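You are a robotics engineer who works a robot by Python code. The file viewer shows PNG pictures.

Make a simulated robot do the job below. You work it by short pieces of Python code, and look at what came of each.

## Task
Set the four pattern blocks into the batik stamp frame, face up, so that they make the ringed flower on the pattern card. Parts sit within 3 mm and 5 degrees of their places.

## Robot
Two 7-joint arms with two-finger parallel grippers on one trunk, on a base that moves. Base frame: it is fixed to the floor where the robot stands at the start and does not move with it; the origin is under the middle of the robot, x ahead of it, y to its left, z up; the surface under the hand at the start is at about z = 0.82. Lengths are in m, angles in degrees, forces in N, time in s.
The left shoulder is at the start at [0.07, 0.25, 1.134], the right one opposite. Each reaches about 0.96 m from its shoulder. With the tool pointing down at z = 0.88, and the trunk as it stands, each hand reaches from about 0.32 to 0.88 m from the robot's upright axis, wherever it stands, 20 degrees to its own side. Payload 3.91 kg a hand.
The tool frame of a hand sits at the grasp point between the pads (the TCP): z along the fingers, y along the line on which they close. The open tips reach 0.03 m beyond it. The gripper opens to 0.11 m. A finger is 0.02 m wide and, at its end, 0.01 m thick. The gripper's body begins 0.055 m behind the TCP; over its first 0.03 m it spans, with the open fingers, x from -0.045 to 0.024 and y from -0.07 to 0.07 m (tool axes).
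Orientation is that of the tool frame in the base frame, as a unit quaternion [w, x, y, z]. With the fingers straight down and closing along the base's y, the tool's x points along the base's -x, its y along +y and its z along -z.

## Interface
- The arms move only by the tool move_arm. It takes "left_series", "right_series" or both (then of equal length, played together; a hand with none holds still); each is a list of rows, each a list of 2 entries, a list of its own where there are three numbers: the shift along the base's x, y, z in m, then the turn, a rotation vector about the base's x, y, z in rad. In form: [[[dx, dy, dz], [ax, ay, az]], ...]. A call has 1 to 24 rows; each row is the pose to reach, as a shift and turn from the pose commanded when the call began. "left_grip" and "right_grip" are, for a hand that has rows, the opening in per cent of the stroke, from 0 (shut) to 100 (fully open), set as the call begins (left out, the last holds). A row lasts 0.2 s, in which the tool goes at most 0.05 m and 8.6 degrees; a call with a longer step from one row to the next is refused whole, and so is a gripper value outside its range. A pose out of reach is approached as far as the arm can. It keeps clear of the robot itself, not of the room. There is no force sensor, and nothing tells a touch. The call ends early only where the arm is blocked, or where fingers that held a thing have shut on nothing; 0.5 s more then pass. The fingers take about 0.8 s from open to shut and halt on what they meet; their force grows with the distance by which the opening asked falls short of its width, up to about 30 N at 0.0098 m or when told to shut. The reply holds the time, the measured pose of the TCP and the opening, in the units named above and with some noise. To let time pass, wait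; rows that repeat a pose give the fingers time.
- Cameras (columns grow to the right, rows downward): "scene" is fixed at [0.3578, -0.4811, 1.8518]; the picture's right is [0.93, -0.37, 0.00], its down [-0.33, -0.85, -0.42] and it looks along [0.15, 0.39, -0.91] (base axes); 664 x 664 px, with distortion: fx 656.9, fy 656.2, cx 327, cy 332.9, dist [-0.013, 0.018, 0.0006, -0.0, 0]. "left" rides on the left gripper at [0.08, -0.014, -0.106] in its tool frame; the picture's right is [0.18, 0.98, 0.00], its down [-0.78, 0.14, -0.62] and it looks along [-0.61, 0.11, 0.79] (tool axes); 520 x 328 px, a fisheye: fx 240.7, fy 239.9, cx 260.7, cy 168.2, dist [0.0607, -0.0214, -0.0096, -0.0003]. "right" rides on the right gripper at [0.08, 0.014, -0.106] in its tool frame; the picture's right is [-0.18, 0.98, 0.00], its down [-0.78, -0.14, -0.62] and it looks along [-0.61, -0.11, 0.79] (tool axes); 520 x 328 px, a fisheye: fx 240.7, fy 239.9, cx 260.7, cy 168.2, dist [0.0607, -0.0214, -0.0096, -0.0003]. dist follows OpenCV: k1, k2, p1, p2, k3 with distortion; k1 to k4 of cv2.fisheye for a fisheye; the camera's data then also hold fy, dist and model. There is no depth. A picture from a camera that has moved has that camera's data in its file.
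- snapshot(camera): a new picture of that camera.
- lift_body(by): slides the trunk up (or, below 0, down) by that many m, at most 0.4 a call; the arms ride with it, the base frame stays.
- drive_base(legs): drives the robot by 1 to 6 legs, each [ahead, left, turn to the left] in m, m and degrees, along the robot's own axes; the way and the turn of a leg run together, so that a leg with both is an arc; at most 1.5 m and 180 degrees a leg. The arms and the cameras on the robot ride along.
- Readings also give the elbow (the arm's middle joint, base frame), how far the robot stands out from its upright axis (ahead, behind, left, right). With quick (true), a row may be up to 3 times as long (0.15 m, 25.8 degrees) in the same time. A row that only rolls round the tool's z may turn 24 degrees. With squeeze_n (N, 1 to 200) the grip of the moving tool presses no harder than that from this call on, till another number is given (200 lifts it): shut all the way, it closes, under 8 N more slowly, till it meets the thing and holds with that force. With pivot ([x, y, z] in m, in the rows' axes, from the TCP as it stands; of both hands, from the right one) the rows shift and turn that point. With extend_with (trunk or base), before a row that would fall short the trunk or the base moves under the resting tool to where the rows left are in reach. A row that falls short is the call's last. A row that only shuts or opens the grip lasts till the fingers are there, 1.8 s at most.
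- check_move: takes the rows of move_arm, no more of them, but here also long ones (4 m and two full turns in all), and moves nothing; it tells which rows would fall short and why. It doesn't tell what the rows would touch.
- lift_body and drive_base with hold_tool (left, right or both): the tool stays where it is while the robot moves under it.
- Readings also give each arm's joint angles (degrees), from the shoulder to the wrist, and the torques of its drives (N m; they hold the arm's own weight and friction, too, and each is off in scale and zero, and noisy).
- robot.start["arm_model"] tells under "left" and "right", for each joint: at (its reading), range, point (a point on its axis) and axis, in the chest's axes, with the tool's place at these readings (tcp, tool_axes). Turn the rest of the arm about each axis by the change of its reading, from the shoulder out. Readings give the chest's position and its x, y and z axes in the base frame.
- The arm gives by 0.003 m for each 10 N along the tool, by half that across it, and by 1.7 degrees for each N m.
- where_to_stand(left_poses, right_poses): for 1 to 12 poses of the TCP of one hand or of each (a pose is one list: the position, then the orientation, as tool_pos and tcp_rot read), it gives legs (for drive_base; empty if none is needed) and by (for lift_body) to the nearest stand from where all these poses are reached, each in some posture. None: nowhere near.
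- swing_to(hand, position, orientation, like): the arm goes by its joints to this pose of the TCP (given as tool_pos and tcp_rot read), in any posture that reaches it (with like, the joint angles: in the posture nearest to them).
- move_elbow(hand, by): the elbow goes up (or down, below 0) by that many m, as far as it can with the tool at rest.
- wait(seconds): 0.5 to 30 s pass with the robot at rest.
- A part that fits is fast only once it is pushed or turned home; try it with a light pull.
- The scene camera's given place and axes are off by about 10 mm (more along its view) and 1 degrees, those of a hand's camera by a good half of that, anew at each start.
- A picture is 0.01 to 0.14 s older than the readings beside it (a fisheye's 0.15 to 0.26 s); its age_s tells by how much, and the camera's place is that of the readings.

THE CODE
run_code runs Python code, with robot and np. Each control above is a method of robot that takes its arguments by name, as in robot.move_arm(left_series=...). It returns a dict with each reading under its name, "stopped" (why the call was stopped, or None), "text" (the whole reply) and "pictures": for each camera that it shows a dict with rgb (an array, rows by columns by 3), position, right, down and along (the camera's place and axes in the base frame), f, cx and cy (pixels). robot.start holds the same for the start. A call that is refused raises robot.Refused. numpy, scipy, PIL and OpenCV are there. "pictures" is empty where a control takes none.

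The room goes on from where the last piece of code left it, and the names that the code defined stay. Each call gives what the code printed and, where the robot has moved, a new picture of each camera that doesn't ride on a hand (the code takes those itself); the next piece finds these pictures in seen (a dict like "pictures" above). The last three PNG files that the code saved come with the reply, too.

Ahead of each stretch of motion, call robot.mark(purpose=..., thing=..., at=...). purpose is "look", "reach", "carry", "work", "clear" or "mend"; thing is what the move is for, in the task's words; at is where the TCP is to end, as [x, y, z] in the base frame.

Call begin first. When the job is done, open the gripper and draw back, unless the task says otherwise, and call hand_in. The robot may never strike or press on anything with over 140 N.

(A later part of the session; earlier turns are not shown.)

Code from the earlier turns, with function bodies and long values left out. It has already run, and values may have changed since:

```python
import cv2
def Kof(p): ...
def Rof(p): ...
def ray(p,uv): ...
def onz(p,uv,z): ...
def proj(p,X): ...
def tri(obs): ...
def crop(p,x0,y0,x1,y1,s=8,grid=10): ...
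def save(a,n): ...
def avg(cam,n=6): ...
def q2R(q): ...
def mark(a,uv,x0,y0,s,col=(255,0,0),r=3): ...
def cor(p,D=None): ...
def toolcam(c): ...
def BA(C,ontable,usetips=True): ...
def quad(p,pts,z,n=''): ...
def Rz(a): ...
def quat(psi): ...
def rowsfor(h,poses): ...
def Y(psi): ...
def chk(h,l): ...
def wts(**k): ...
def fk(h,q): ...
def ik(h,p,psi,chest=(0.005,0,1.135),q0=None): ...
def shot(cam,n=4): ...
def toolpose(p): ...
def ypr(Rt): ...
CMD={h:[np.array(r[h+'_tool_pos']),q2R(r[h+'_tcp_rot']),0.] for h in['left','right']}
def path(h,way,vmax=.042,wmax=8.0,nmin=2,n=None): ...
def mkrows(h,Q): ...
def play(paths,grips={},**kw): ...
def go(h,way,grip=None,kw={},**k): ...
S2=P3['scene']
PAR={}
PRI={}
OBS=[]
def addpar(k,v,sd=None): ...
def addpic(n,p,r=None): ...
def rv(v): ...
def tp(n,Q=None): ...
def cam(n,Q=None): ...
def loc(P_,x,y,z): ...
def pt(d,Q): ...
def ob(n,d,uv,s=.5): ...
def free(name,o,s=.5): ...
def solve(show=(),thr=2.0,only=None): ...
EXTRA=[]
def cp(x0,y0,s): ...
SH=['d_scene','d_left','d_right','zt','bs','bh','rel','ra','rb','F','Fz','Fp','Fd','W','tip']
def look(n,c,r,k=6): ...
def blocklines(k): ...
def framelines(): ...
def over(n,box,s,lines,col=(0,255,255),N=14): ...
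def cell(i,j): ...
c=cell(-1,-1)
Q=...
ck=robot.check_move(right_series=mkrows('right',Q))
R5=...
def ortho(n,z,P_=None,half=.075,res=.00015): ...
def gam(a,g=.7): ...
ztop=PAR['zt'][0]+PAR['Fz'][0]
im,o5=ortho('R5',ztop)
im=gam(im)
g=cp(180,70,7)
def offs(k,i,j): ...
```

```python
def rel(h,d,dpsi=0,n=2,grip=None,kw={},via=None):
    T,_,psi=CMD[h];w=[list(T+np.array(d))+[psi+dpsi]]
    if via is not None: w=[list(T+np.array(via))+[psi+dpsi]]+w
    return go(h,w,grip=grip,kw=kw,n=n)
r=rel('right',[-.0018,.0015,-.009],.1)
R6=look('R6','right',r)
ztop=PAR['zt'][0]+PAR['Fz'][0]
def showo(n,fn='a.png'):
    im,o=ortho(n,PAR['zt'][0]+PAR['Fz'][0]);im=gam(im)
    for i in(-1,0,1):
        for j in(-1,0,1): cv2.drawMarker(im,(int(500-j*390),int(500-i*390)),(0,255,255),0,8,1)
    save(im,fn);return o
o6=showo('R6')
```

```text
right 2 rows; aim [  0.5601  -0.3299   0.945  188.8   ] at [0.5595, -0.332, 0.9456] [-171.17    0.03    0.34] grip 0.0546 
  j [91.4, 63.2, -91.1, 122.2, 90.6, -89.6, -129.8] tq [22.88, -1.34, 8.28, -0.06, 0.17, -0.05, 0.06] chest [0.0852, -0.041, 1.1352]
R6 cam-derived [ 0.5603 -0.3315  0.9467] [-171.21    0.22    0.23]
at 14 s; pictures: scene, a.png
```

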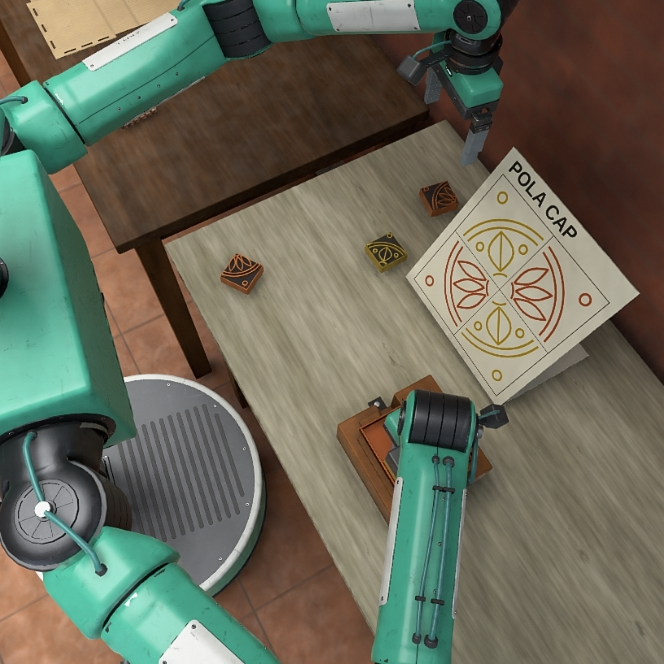

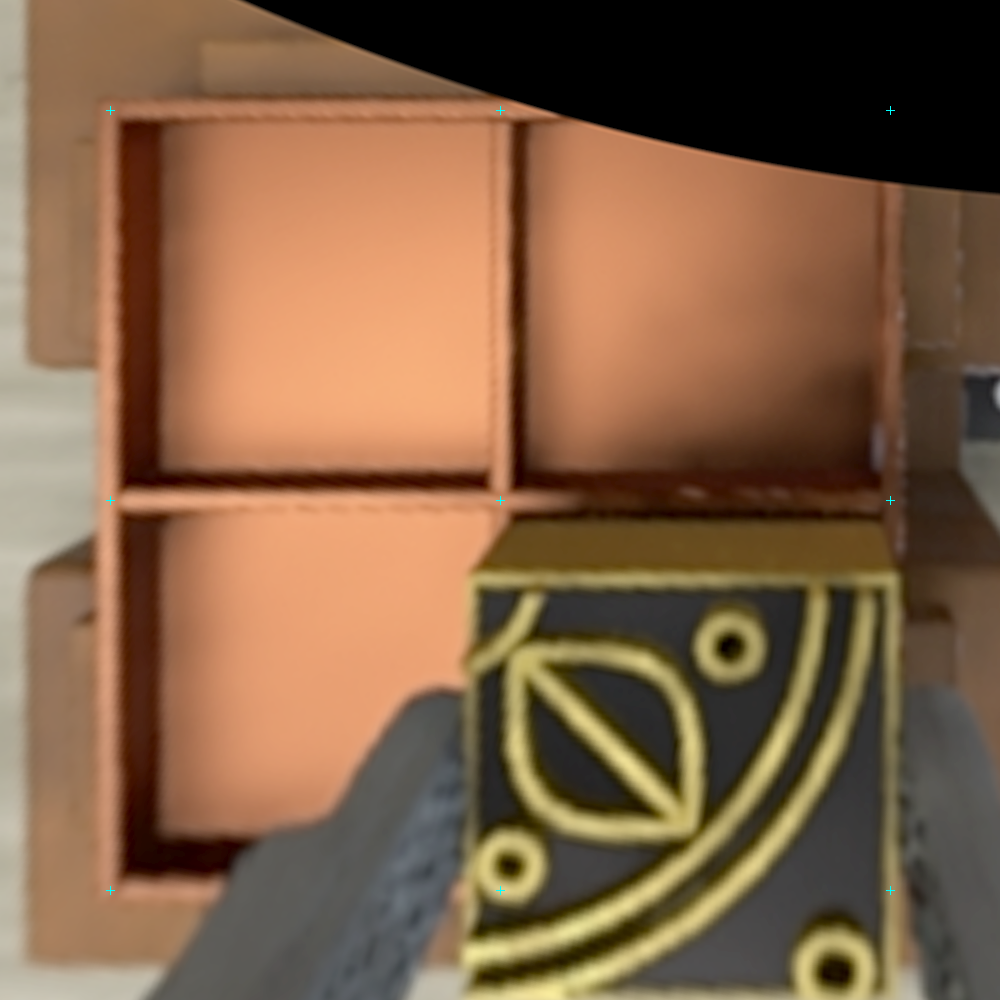

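```python
for ij,uv in{(1,1):(109,112),(1,0):(501,108),(0,1):(110,501),(0,0):(503,498),(0,-1):(892,497),(-1,1):(112,889)}.items(): ob('R6',('f',)+ij,o6(*uv),.35)
def copyobs(n0,k0,n,k,init):
    addpar(k,init)
    for o in list(OBS):
        if o[0]==n0 and o[1][0] in 'cr' and o[1][1]==k0: ob(n,(o[1][0],k)+o[1][2:],o[2],o[3])
copyobs('R5','D5','R6','D6',[.561,-.332,188.8,.903])
print('block image change',np.abs(R6['rgb'][110:165,235:295].astype(int)-R5['rgb'][110:165,235:295]).mean())
solve(['F','Fp','Fz','Fd','zt','D6','n_R6']);d,dy,hz=offs('D6',-1,-1)
```

```text
block image change 1.7516161616161616
cost 98.5 n 514 147
F [ 0.5853 -0.2984  8.8383] +- [0.0003 0.0003 0.1385]
Fp [0.0585] +- [0.0002]
Fz [0.0807] +- [0.0006]
Fd [0.0107] +- [0.0006]
zt [0.8203] +- [0.0009]
D6 [  0.5602  -0.3317 188.6716   0.9039] +- [0.0005 0.0004 0.2385 0.001 ]
n_R6 [-0.0001  0.0002 -0.     -0.0003  0.0002 -0.0011] +- [0.0004 0.0004 0.0004 0.0015 0.0014 0.0014]
  res R1 ('f', -1, 0) [-0.6 -0.8]
  res R0 ('f', 1, 1) [ 1.3 -0.2]
to move mm [ 0.64 -0.07] yaw 0.17 bottom over wall top 2.9
at 14 s; pictures: none, as the robot has not moved
```

```python
r=rel('right',[.0006,0,-.0138],.1,n=3,via=[.0006,0,-.002])
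R7=look('R7','right',r);o7=showo('R7')
print('block image change',np.abs(R7['rgb'][110:165,235:295].astype(int)-R5['rgb'][110:165,235:295]).mean())
```

```text
right 3 rows; aim [  0.5607  -0.3299   0.9312 188.9   ] at [0.5608, -0.3309, 0.9334] [-171.17    0.13    0.22] grip 0.0546 
  j [89.9, 63.1, -91.6, 122.0, 89.2, -88.5, -129.8] tq [21.28, -1.92, 7.47, -0.13, -0.01, 0.26, 0.11] chest [0.0849, -0.0411, 1.1352]
R7 cam-derived [ 0.5603 -0.331   0.9344] [-171.18    0.32    0.23]
block image change 3.631010101010101
at 15 s; pictures: scene, a.png
```

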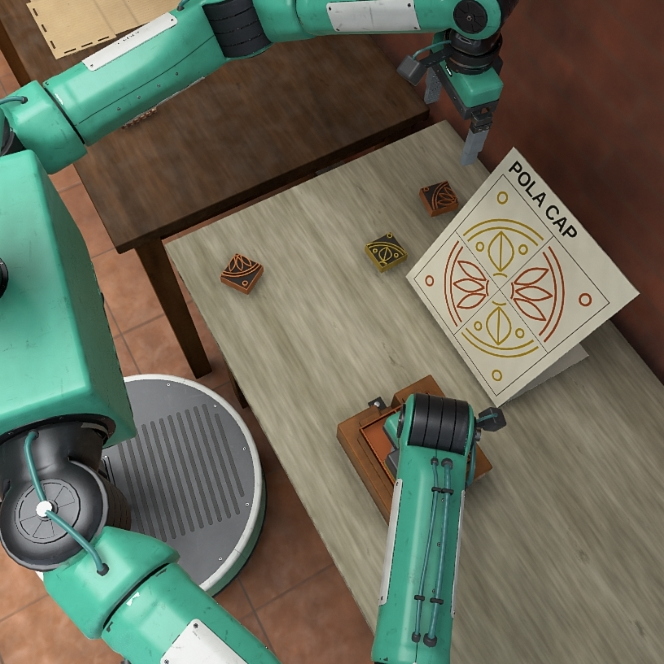

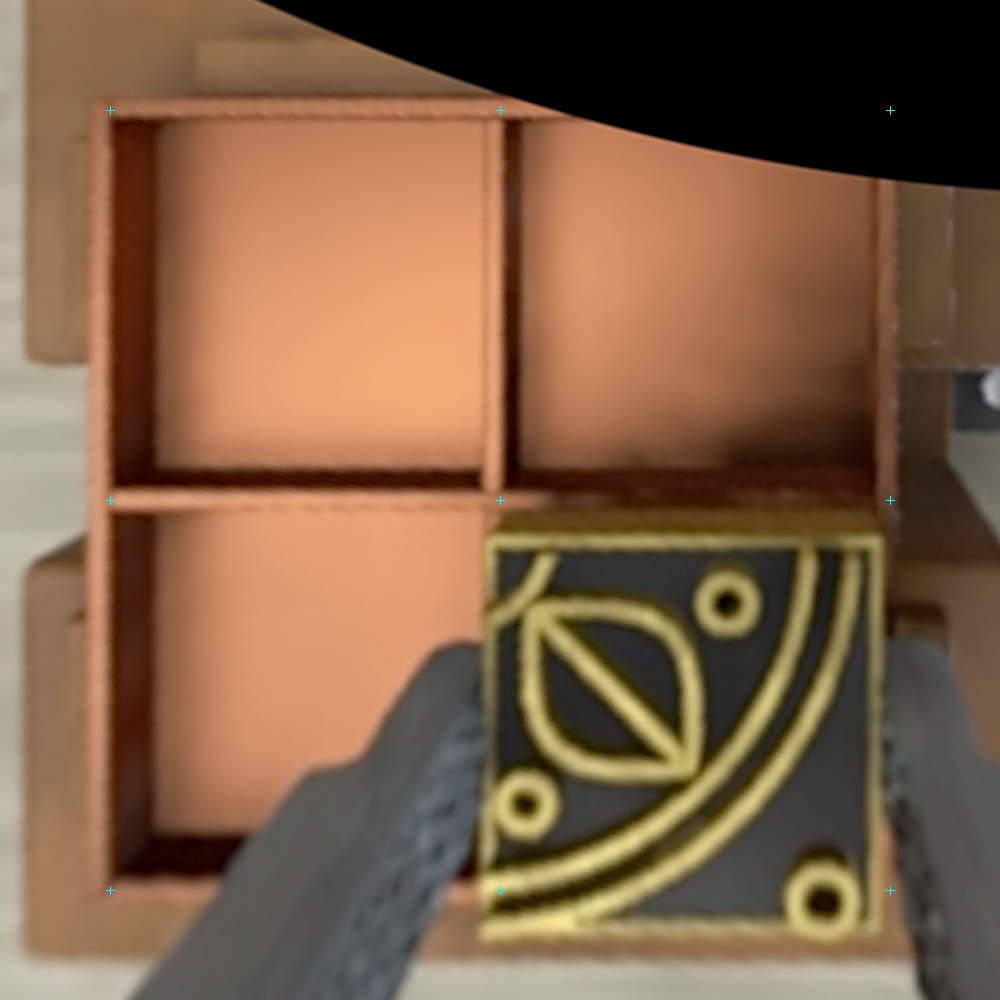

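```python
robot.mark(purpose='clear',thing='yellow pattern block',at=[.561,-.331,.933])
r=rel('right',[0,0,0],n=1,grip=68)
R8=look('R8','right',r);o8=showo('R8')
S3=shot('scene');
def blockcrops(p): return np.hstack([crop(p,212,245,272,305,6),crop(p,355,222,415,282,6),crop(p,410,170,470,230,6)])
save(np.vstack([blockcrops(S2),blockcrops(S3)]),'b.png');print(PAR['C'])
```

```text
right 1 rows; aim [  0.5607  -0.3299   0.9312 188.9   ] at [0.5601, -0.3312, 0.9311] [-170.71    0.36    0.2 ] grip 0.0744 
  j [89.8, 63.1, -91.7, 121.9, 89.1, -88.4, -130.4] tq [21.96, -1.05, 7.73, 0.27, 0.11, 0.06, 0.07] chest [0.0854, -0.0411, 1.1351]
R8 cam-derived [ 0.561  -0.3309  0.9318] [-170.65    0.39    0.16]
[   0.43895967    0.10091502 -139.15769661]
at 16 s; pictures: scene, a.png, b.png
```

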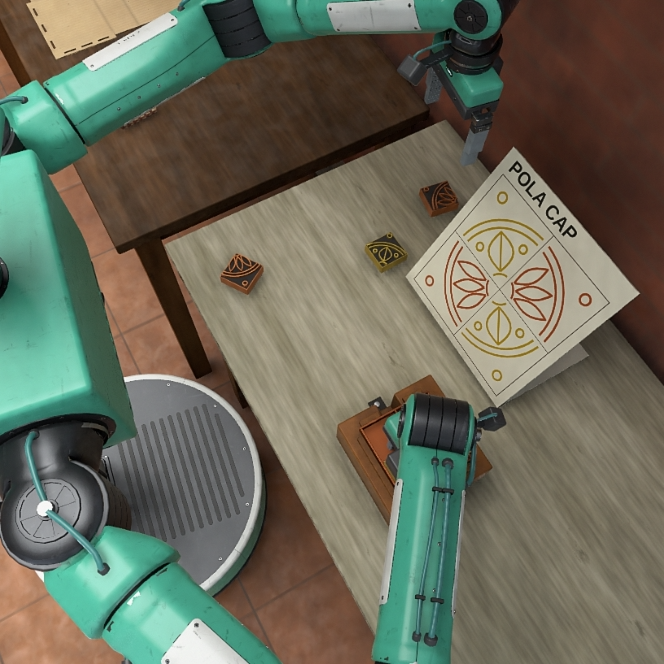

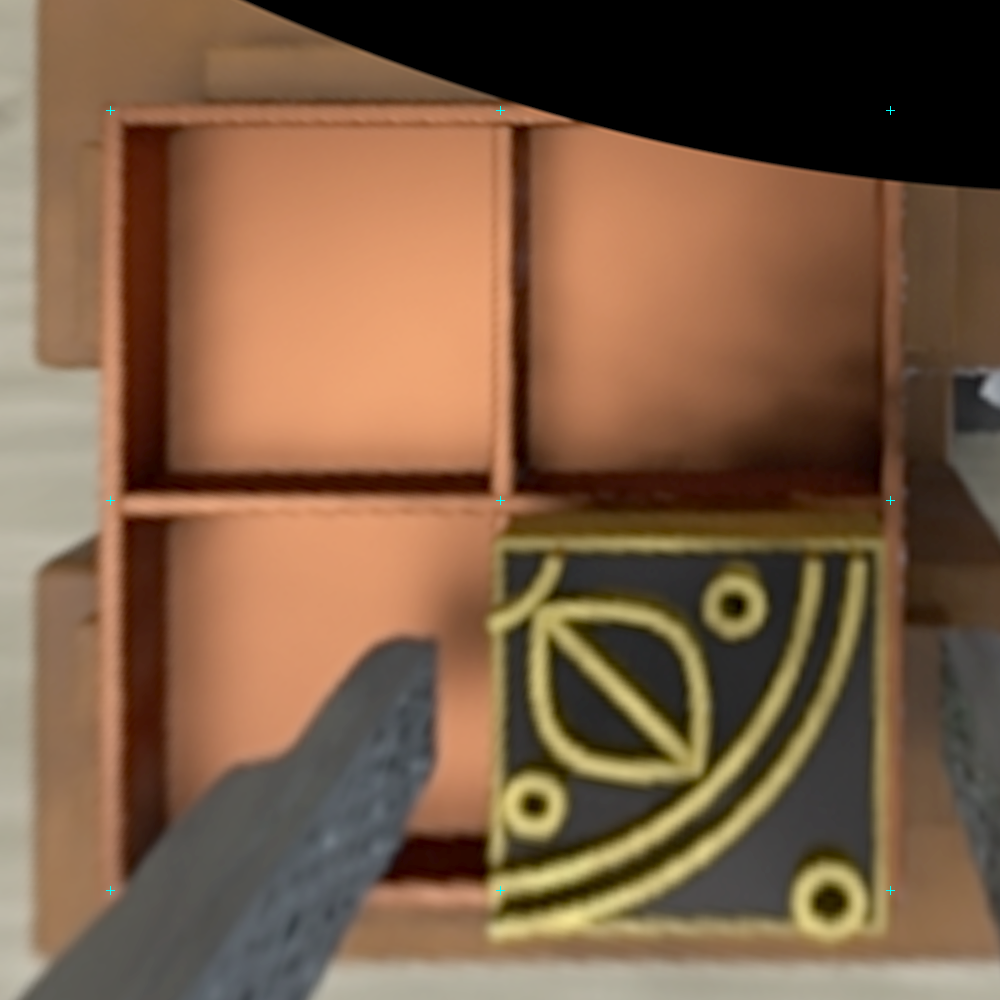

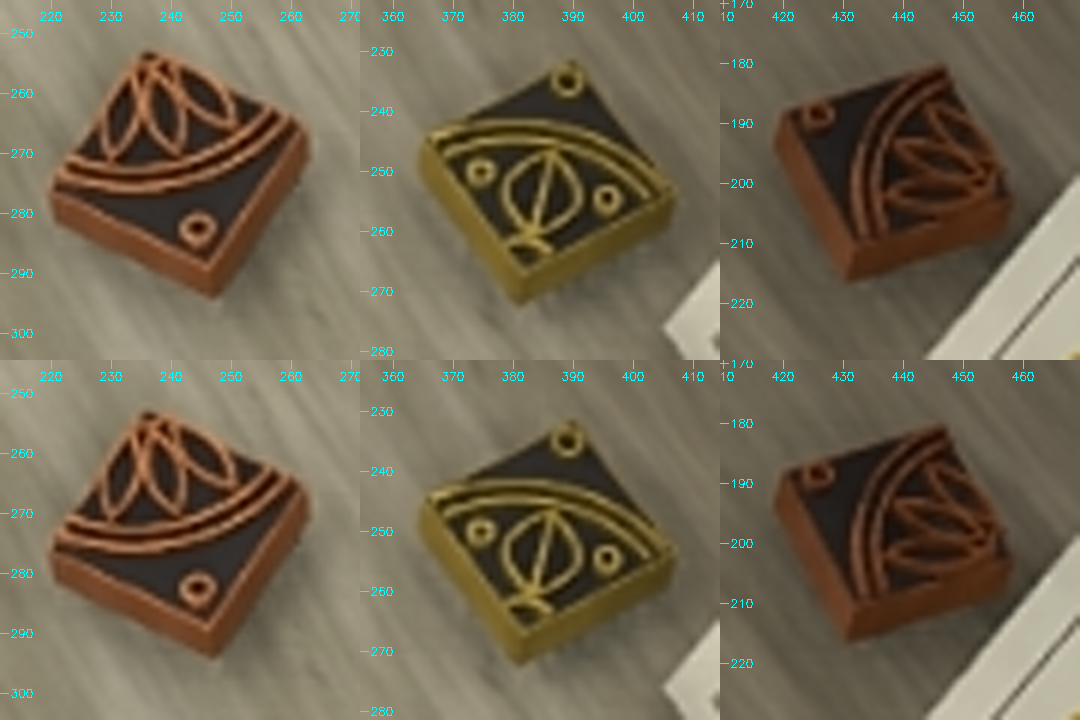

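```python
for ij,uv in{(1,1):(114,117),(1,0):(504,114),(0,1):(113,505),(0,0):(504,502),(0,-1):(893,502)}.items(): ob('R8',('f',)+ij,o8(*uv),.35)
addpar('Df',[.561,-.332,188.8,.891])
for i,a in[(0,(829,901)),(1,(734,606)),(2,(534,805))]: ob('R8',('r','Df',i),o8(*a),.3)
Q=path('right',[[.5607,-.3299,.985,188.9],[.52,-.2,.985,170],[.439,.101,.96,130.8],[.439,.1015,.895,130.8]])
ck=robot.check_move(right_series=mkrows('right',Q));print(len(Q),ck['text']);print(Q[:4].round(3))
if 'short' not in ck['text']:
    robot.mark(purpose='reach',thing='red pattern block',at=[.439,.101,.8625])
    r=play({'right':Q})
    R9=look('R9','right',r);S4=shot('scene',6)
    save(over('R9',(180,45,350,175),7,blocklines('C')),'a.png')
    save(crop(S4,325,365,505,540,6),'b.png')
```

```text
14 every row is in reach
[[  0.56   -0.327   0.953 188.43 ]
 [  0.552  -0.301   0.979 184.642]
 [  0.54   -0.264   0.985 179.258]
 [  0.529  -0.226   0.984 173.917]]
right 14 rows; aim [  0.439    0.1015   0.895  130.8   ] at [0.4386, 0.1004, 0.8968] [131.07   0.    -0.  ] grip 0.0744 
  j [90.3, -2.8, -97.2, 108.5, 87.7, -83.1, -19.7] tq [28.51, -1.14, 8.33, 0.2, 0.13, 0.0, 0.03] chest [0.0851, -0.0398, 1.1328]
R9 cam-derived [0.4375 0.0998 0.897 ] [131.2    0.09   0.03]
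at 20 s; pictures: scene, a.png, b.png
```

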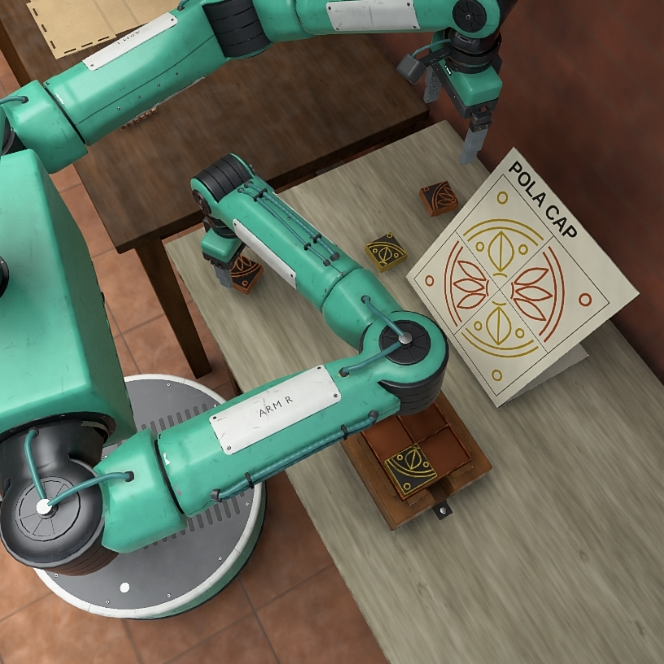

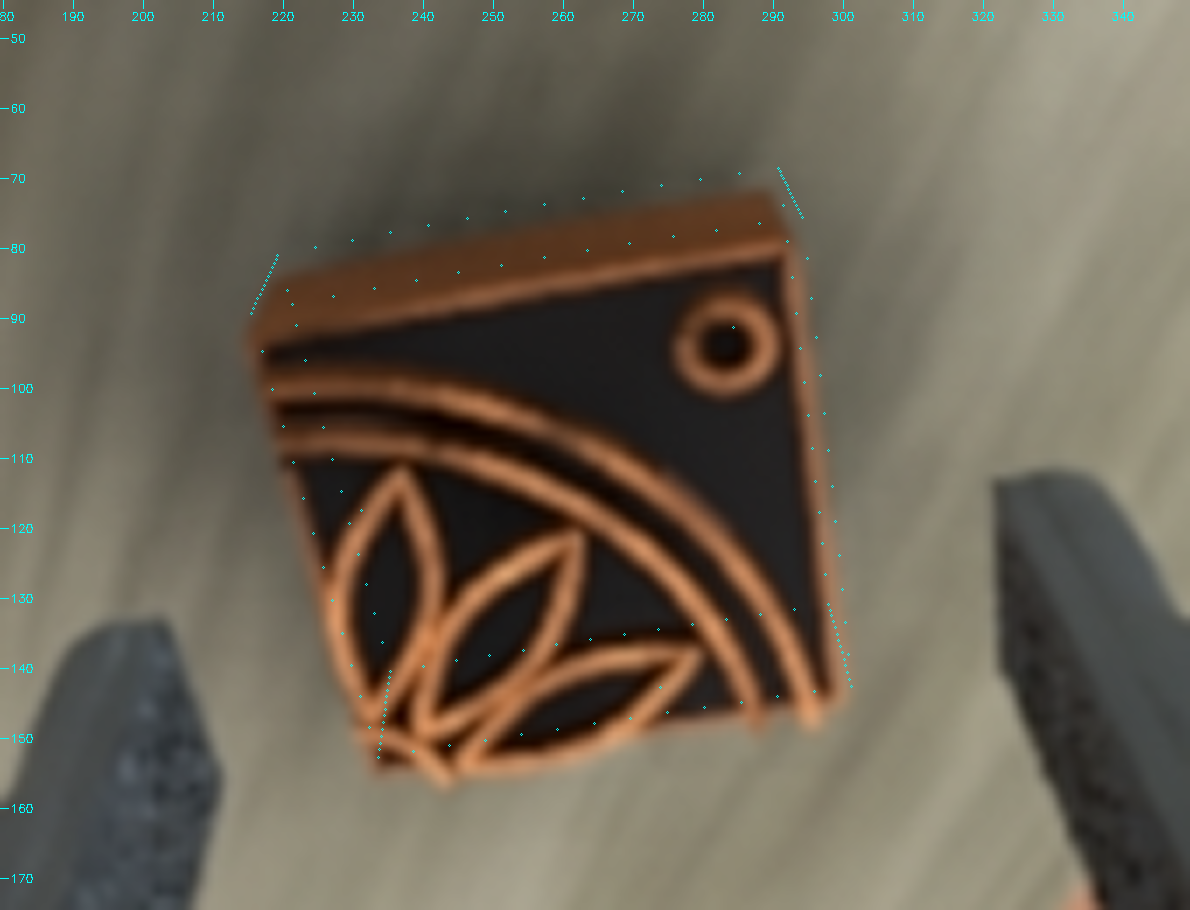

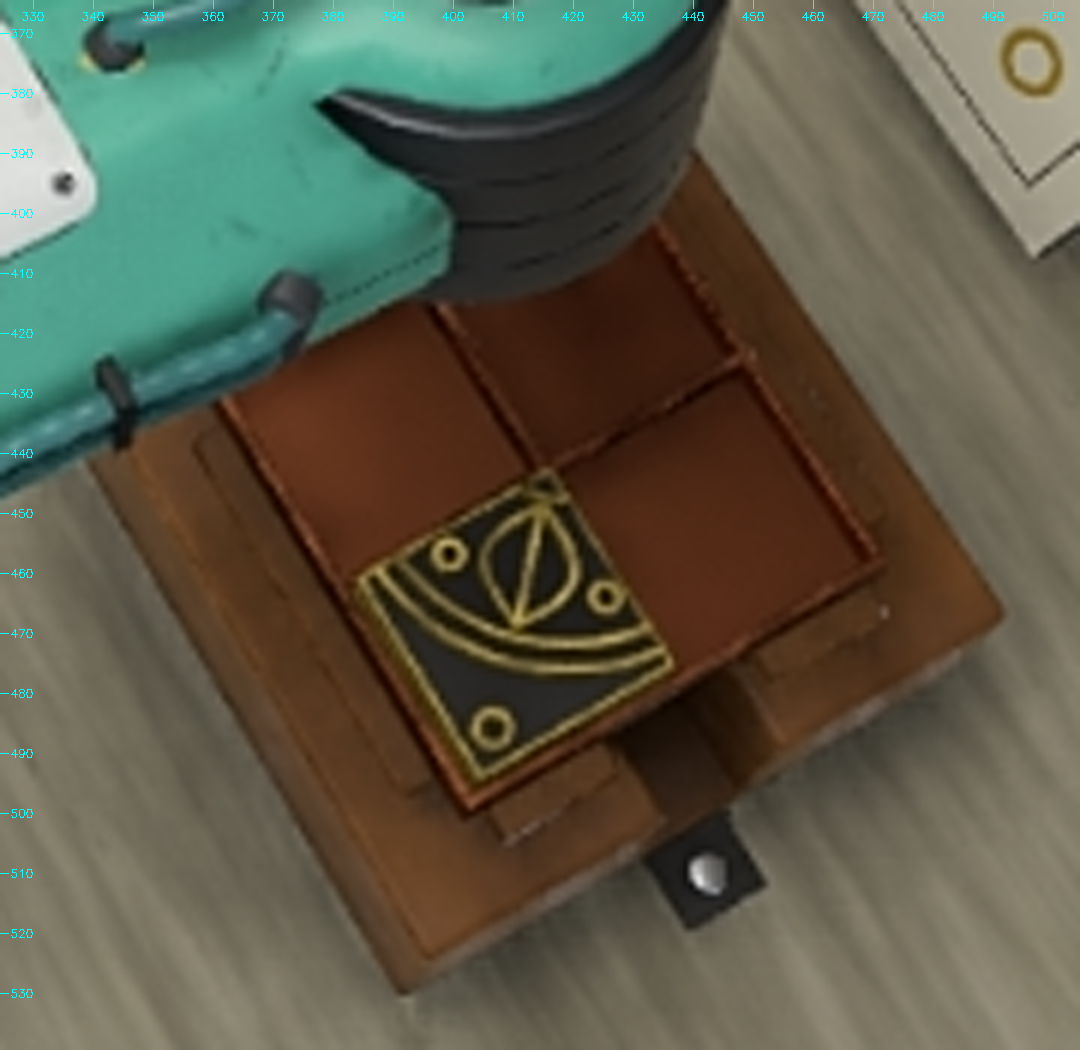

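```python
g=cp(180,45,7);ob('R9',('r','C',0),g(727,346),.3)
for d,uv in[((1,1,1),(794,238)),((1,1,0),(771,188)),((-1,1,1),(243,333)),((-1,1,0),(272,278)),((1,-1,1),(843,706)),((-1,-1,1),(371,777))]: ob('R9',('c','C')+d,g(*uv))
g=cp(325,365,6)
for i,a in[(0,(493,728)),(1,(605,596)),(2,(449,554))]: ob('S',('r','Df',i),g(*a),.3)
solve(['F','Fp','Fz','Fd','zt','bh','rel','Df','C','n_R9'])
T,Rt=tp('R9');print(T,ypr(Rt))
d=np.r_[PAR['C'][:2],PAR['zt'][0]+.0425]-T;dpsi=(PAR['C'][2]-ypr(Rt)[0]+45)%90-45;print(d,dpsi)
if np.linalg.norm(d[:2])<.005:
    r=rel('right',d,dpsi,n=3,via=[d[0],d[1],d[2]/2])
    r=rel('right',[0,0,0],n=1,grip=0)
    R10=look('R10','right',r)
    save(gam(over('R10',(180,70,350,200),7,blocklines('C'))),'a.png')
```

```text
cost 108.6 n 568 169
F [ 0.5852 -0.2983  8.8217] +- [0.0003 0.0003 0.1009]
Fp [0.0586] +- [0.0002]
Fz [0.0803] +- [0.0005]
Fd [0.0107] +- [0.0006]
zt [0.8207] +- [0.0009]
bh [0.019] +- [0.0003]
rel [0.0051] +- [0.0002]
Df [  0.5613  -0.3312 188.6793   0.8919] +- [0.0004 0.0003 0.2837 0.0009]
C [   0.4388    0.1023 -139.2108] +- [0.0005 0.0006 0.2673]
n_R9 [ 0.0001 -0.0005 -0.0006 -0.0005 -0.0001  0.    ] +- [0.0005 0.0006 0.0005 0.0015 0.0015 0.0015]
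  res R1 ('f', -1, 0) [-0.6 -0.8]
  res R0 ('f', 1, 1) [ 1.3 -0.2]
  res R5 ('f', -1, 1) [0.2 0.7]
[0.43820441 0.09967955 0.8963282 ] [131.14   0.04  -0.01]
[ 0.00064121  0.00257232 -0.03310795] -0.35080838333965403
right 3 rows; aim [  0.4396   0.1041   0.8619 130.4492] at [0.4388, 0.1008, 0.8605] [130.56   0.05  -0.1 ] grip 0.0744 
  j [87.5, -3.3, -100.2, 107.1, 84.4, -81.2, -19.4] tq [27.56, -2.05, 8.01, 0.64, 0.06, 0.05, 0.11] chest [0.0852, -0.0398, 1.1328]
right 1 rows; aim [  0.4396   0.1041   0.8619 130.4492] at [0.4393, 0.1013, 0.861] [130.56   0.1    0.05] grip 0.0545 
  j [87.4, -3.3, -100.1, 107.0, 84.4, -81.1, -19.6] tq [28.21, -1.87, 8.33, 0.52, 0.07, -0.05, 0.08] chest [0.0852, -0.0397, 1.1327]
R10 cam-derived [0.4389 0.1018 0.862 ] [130.69   0.25   0.12]
at 22 s; pictures: scene, a.png
```

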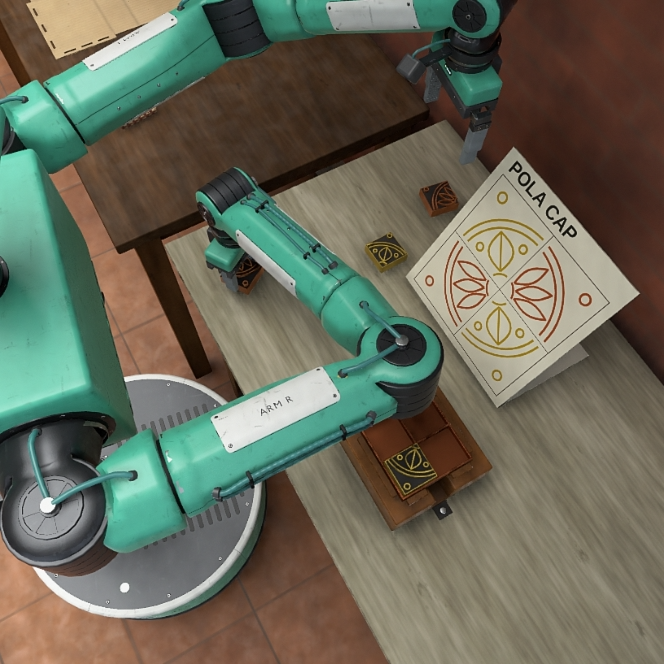

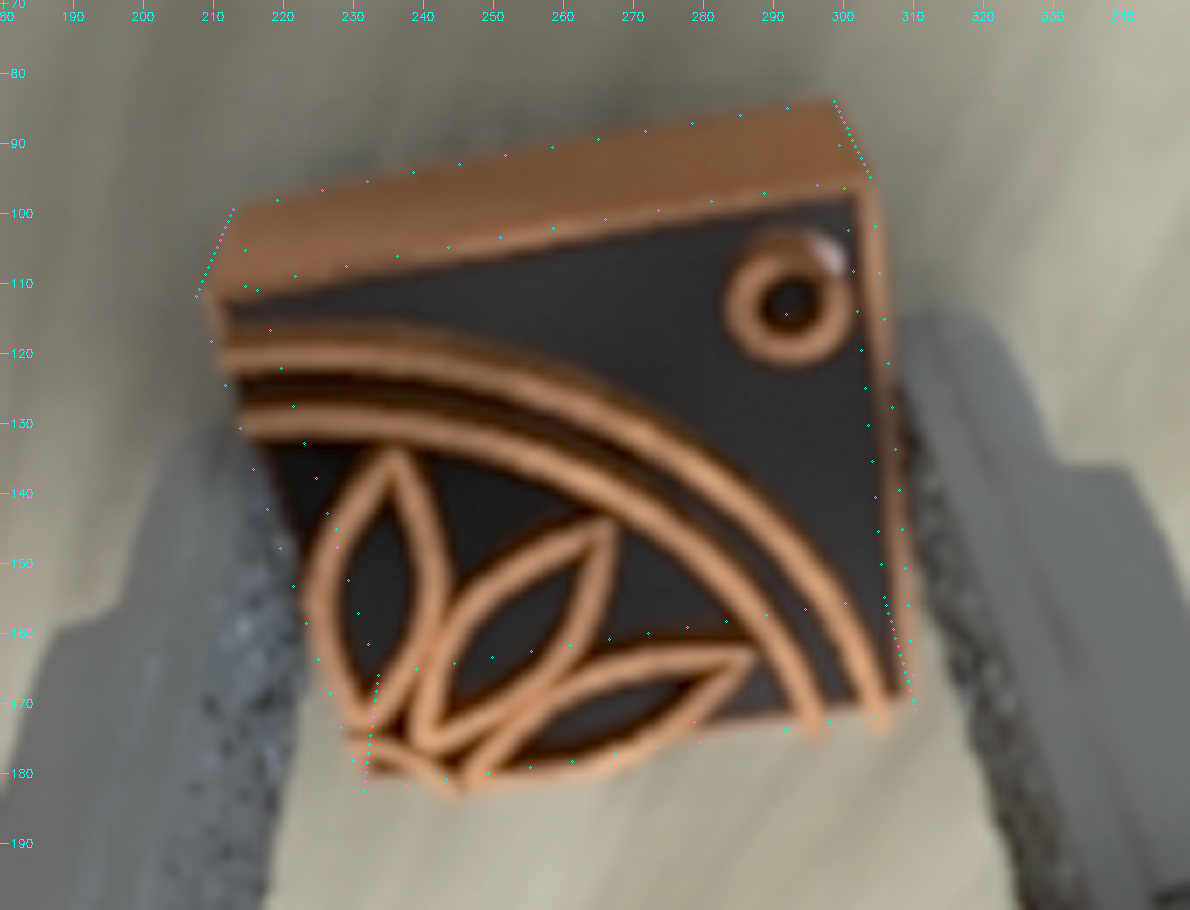

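```python
c=cell(1,-1);T=CMD['right'][0];print(c)
e=[c[0]+.001,c[1]+.0018]
Q=path('right',[[T[0],T[1],.95,130.5],[.50,-.06,.985,155],[e[0],e[1],.985,188.7],[e[0],e[1],.959,188.7]])
ck=robot.check_move(right_series=mkrows('right',Q));print(len(Q),ck['text']);print(Q[-4:].round(3))
if 'short' not in ck['text']:
    robot.mark(purpose='carry',thing='red pattern block',at=[float(c[0]),float(c[1]),.932])
    r=play({'right':Q})
    R11=look('R11','right',r);o11=showo('R11')
    save(gam(crop(R11,180,70,350,200,7)),'b.png')
```

```text
[ 0.61871751 -0.32278339  0.90100423]
14 every row is in reach
[[  0.581  -0.237   0.984 177.801]
 [  0.598  -0.274   0.981 182.611]
 [  0.615  -0.31    0.972 187.303]
 [  0.62   -0.321   0.959 188.7  ]]
right 14 rows; aim [  0.6197  -0.321    0.959  188.7   ] at [0.6186, -0.3225, 0.958] [-171.05    0.13    0.22] grip 0.0544 
  j [92.2, 56.7, -90.1, 111.8, 91.7, -90.9, -133.9] tq [27.01, -1.95, 8.81, -0.3, 0.12, 0.0, 0.12] chest [0.0852, -0.042, 1.1346]
R11 cam-derived [ 0.6181 -0.3214  0.9584] [-171.04    0.11    0.24]
at 26 s; pictures: scene, a.png, b.png
```

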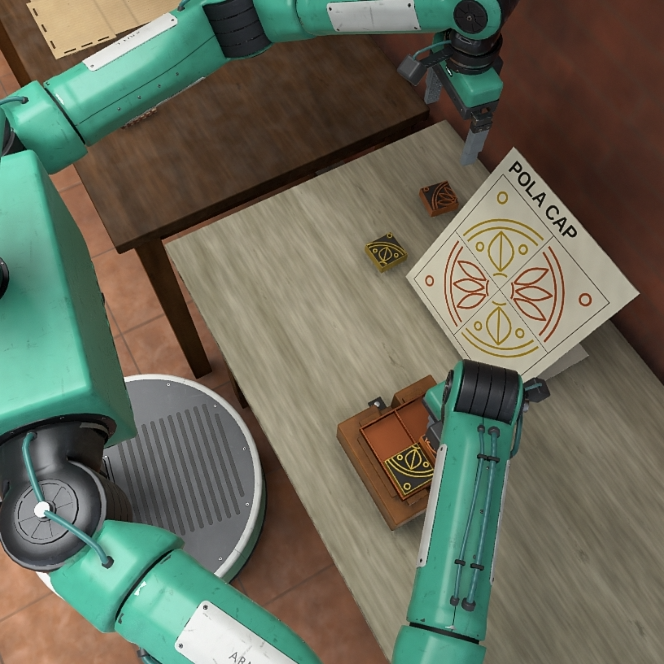

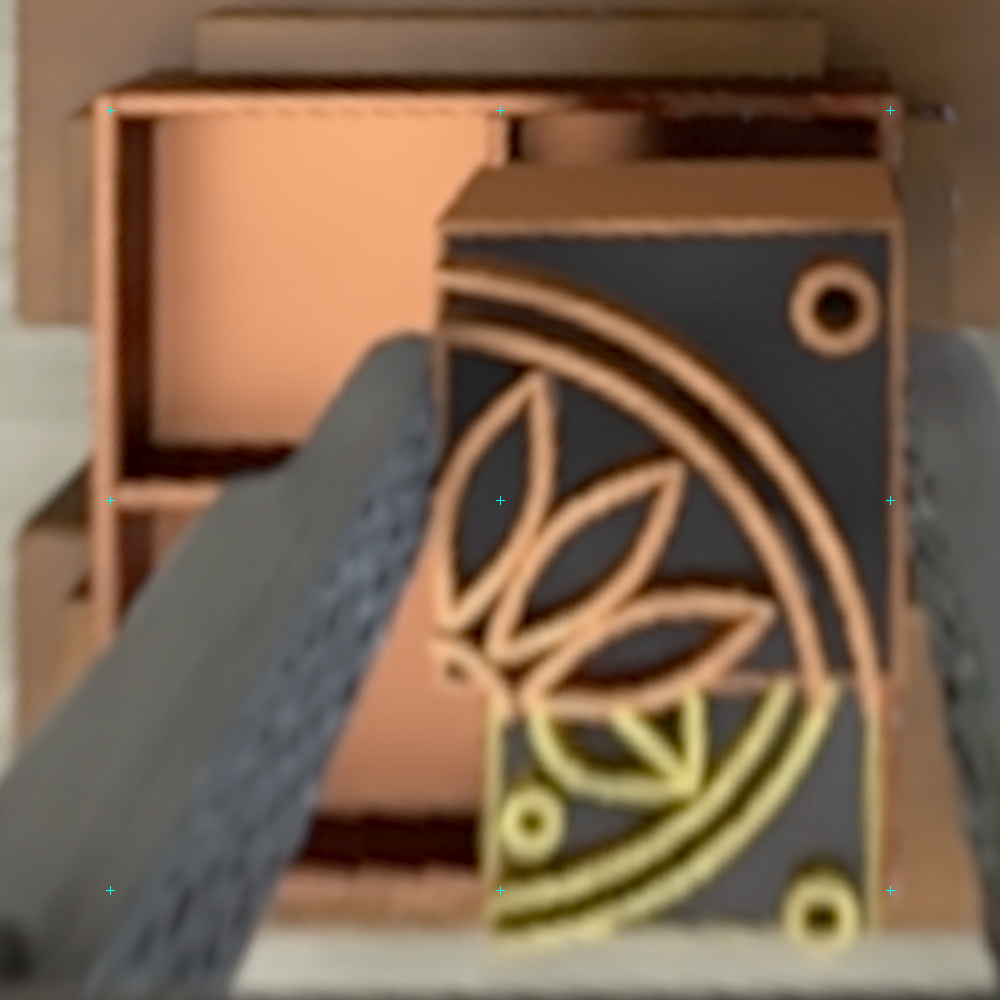

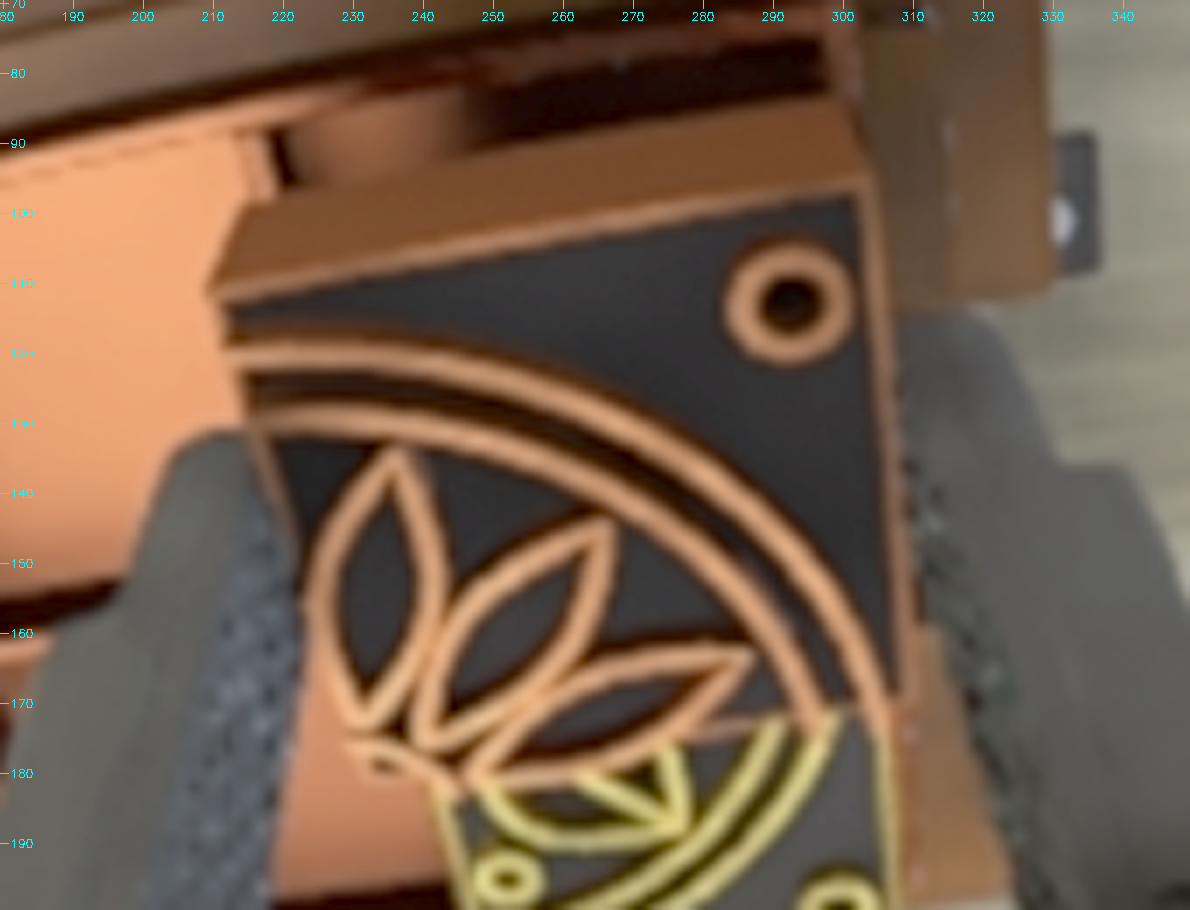

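```python
for ij,uv in{(1,1):(105,105),(1,0):(497,104),(1,-1):(889,105),(0,1):(103,494)}.items(): ob('R11',('f',)+ij,o11(*uv),.35)
for i,a in[(0,(821,916)),(2,(530,823))]: ob('R11',('r','Df',i),o11(*a),.35)
g=cp(180,70,7);addpar('C10',PAR['C']);addpar('C11',[.618,-.322,-81.2,.917])
for n,k in(('R10','C10'),('R11','C11')):
    ob(n,('r',k,0),g(790,306),.3)
    for d,uv in[((1,1,1),(875,176)),((1,1,0),(837,95)),((-1,1,1),(202,293)),((-1,1,0),(242,206)),((1,-1,1),(917,707)),((-1,-1,1),(364,785))]: ob(n,('c',k)+d,g(*uv))
def samegrip(n0,k0,n1,k1):
    def g(Q):
        o=[]
        for n,k in((n0,k0),(n1,k1)):
            T,Rt=tp(n,Q);B=Q[k];o.append(Rt.T@(np.r_[B[:2],B[3] if len(B)>3 else Q['zt'][0]]-T))
        return (o[0]-o[1])/.0002
    EXTRA.append(g)
samegrip('R10','C10','R11','C11');samegrip('R4','D4','R5','D5')
solve(['F','Fp','Fz','Fd','zt','bh','rel','Df','C11','n_R11']);d,dy,hz=offs('C11',1,-1)
if np.linalg.norm(d)<.003 and .012<hz<.02:
    r=rel('right',[d[0],d[1],.003-hz],dy,n=2)
    R12=look('R12','right',r);o12=showo('R12')
```

```text
cost 117.0 n 626 188
F [ 0.5853 -0.2982  8.8241] +- [0.0003 0.0003 0.0976]
Fp [0.0587] +- [0.0001]
Fz [0.0804] +- [0.0005]
Fd [0.0107] +- [0.0006]
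zt [0.8204] +- [0.0008]
bh [0.0192] +- [0.0003]
rel [0.0049] +- [0.0002]
Df [  0.5614  -0.331  188.7119   0.8915] +- [0.0003 0.0003 0.2648 0.0008]
C11 [  0.6175  -0.3224 -80.9113   0.9168] +- [0.0004 0.0003 0.246  0.0009]
n_R11 [-0.0004 -0.0003  0.     -0.0006  0.0004  0.0004] +- [0.0003 0.0003 0.0004 0.0015 0.0015 0.0013]
  res R1 ('f', -1, 0) [-0.6 -0.8]
  res R0 ('f', 1, 1) [ 1.4 -0.2]
  res R5 ('f', -1, 1) [0.2 0.7]
to move mm [ 1.31 -0.25] yaw -0.26 bottom over wall top 16.0
right 2 rows; aim [  0.621   -0.3212   0.946  188.4355] at [0.6207, -0.3221, 0.9448] [-171.17    0.25    0.21] grip 0.0544 
  j [90.9, 56.6, -90.5, 111.5, 90.7, -89.9, -134.0] tq [27.44, -1.49, 8.81, -0.07, 0.06, 0.1, 0.04] chest [0.0854, -0.0421, 1.1346]
R12 cam-derived [ 0.62   -0.3219  0.947 ] [-170.96    0.16    0.34]
at 26 s; pictures: scene, a.png
```

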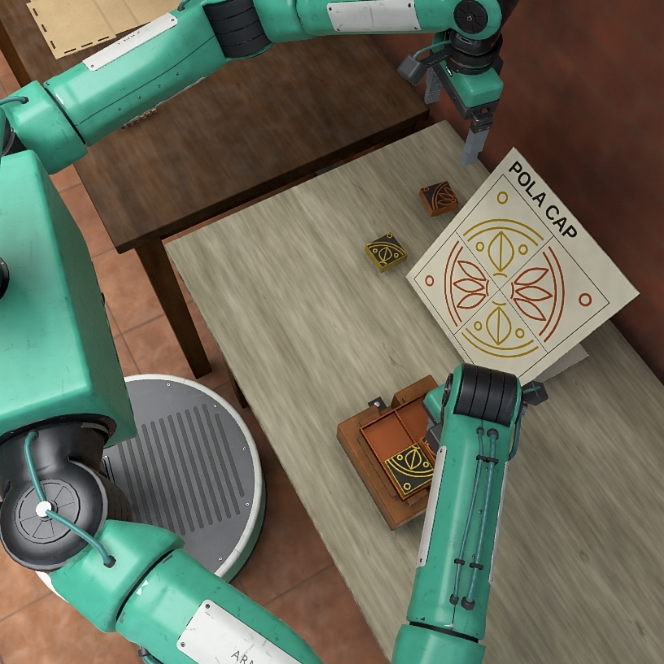

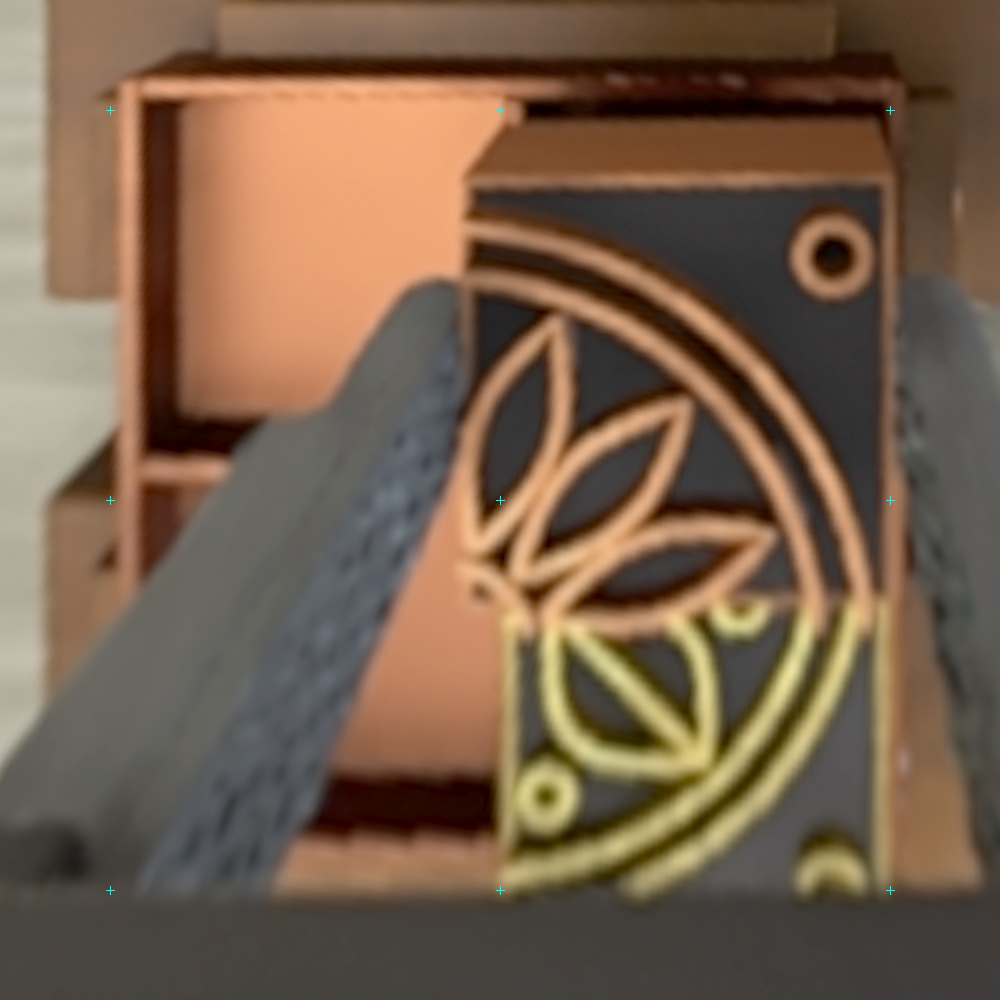

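```python
def look(n,c,r=None,k=6):
    r=robot.wait(seconds=.5);p=shot(c,k);addpic(n,p,r)
    T,Rt=toolpose(p);print(n,'read',r[c+'_tool_pos'],ypr(q2R(r[c+'_tcp_rot'])),r[c+'_grip_width'],'cam-derived',T.round(4),ypr(Rt))
    return p
R12=look('R12','right');o12=showo('R12')
```

```text
R12 read [0.6206, -0.3221, 0.9452] [-171.05    0.13    0.22] 0.0544 cam-derived [ 0.62   -0.3218  0.9474] [-170.95    0.09    0.34]
at 27 s; pictures: scene, a.png
```

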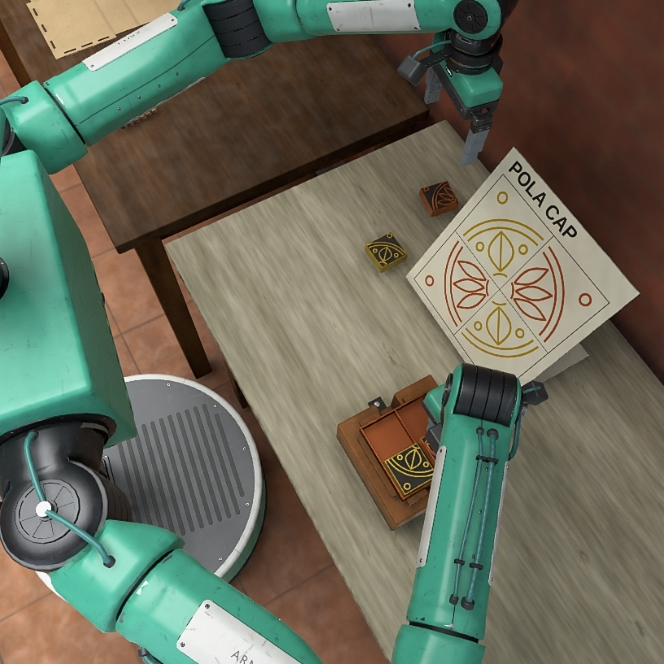

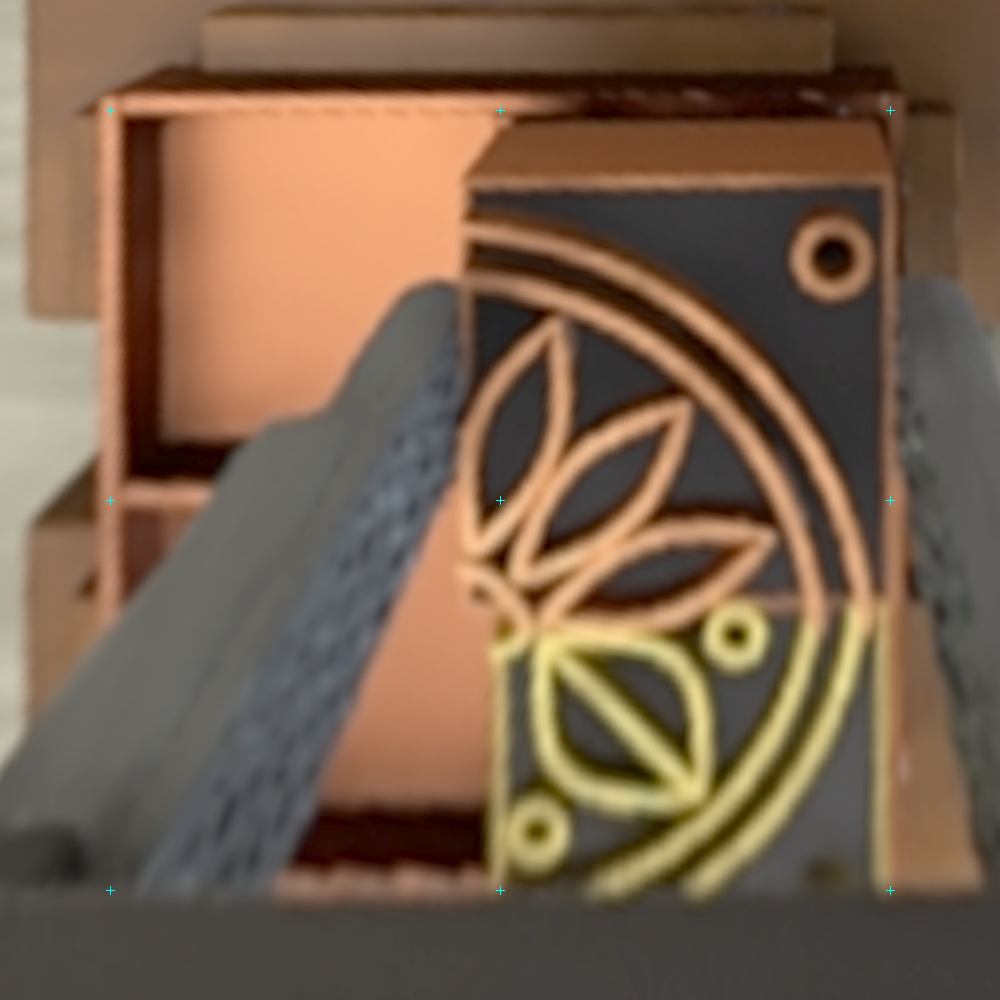

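```python
for ij,uv in{(1,1):(111,104),(1,-1):(893,101),(0,1):(111,494)}.items(): ob('R12',('f',)+ij,o12(*uv),.35)
for i,a in[(1,(736,636)),(2,(538,831))]: ob('R12',('r','Df',i),o12(*a),.35)
copyobs('R11','C11','R12','C12',[.619,-.322,-81.2,.904]);samegrip('R10','C10','R12','C12')
solve(['C12','n_R12']);d,dy,hz=offs('C12',1,-1)
if np.linalg.norm(d)<.0008:
    r=rel('right',[d[0],d[1],-hz-.0097],dy/2,n=3,via=[d[0],d[1],-.002])
    R13=look('R13','right');o13=showo('R13')
```

```text
cost 122.5 n 659 198
C12 [  0.6191  -0.3217 -80.954    0.9047] +- [0.0004 0.0003 0.2468 0.0009]
n_R12 [-0.0007  0.0003  0.0001 -0.0003  0.0002 -0.0009] +- [0.0003 0.0003 0.0003 0.0014 0.0014 0.0014]
  res R1 ('f', -1, 0) [-0.6 -0.8]
  res R0 ('f', 1, 1) [ 1.4 -0.2]
  res R5 ('f', -1, 1) [0.2 0.7]
to move mm [-0.18 -1.09] yaw -0.22 bottom over wall top 4.1
at 27 s; pictures: none, as the robot has not moved
```

```python
def res(n):
    for m,d,uv,sg in OBS:
        if m==n: print(d,(proj(cam(n),pt(d,PAR))[0]-uv).round(2))
res('R12')
save(gam(over('R12',(195,60,325,135),9,blocklines('C12')+framelines(),N=25)),'a.png')
```

```text
('f', 1, 1) [ 0.01 -0.12]
('f', 1, -1) [0.2  0.28]
('f', 0, 1) [0.18 0.06]
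('r', 'Df', 1) [-0.25 -0.24]
('r', 'Df', 2) [-0.33  0.2 ]
('r', 'C12', 0) [-0.03  0.2 ]
('c', 'C12', 1, 1, 1) [-0.25 -0.26]
('c', 'C12', 1, 1, 0) [0.1  0.38]
('c', 'C12', -1, 1, 1) [-0.05 -0.34]
('c', 'C12', -1, 1, 0) [-0.4  -0.41]
('c', 'C12', 1, -1, 1) [ 0.1  -0.07]
('c', 'C12', -1, -1, 1) [0.4  0.12]
at 27 s; pictures: a.png
```

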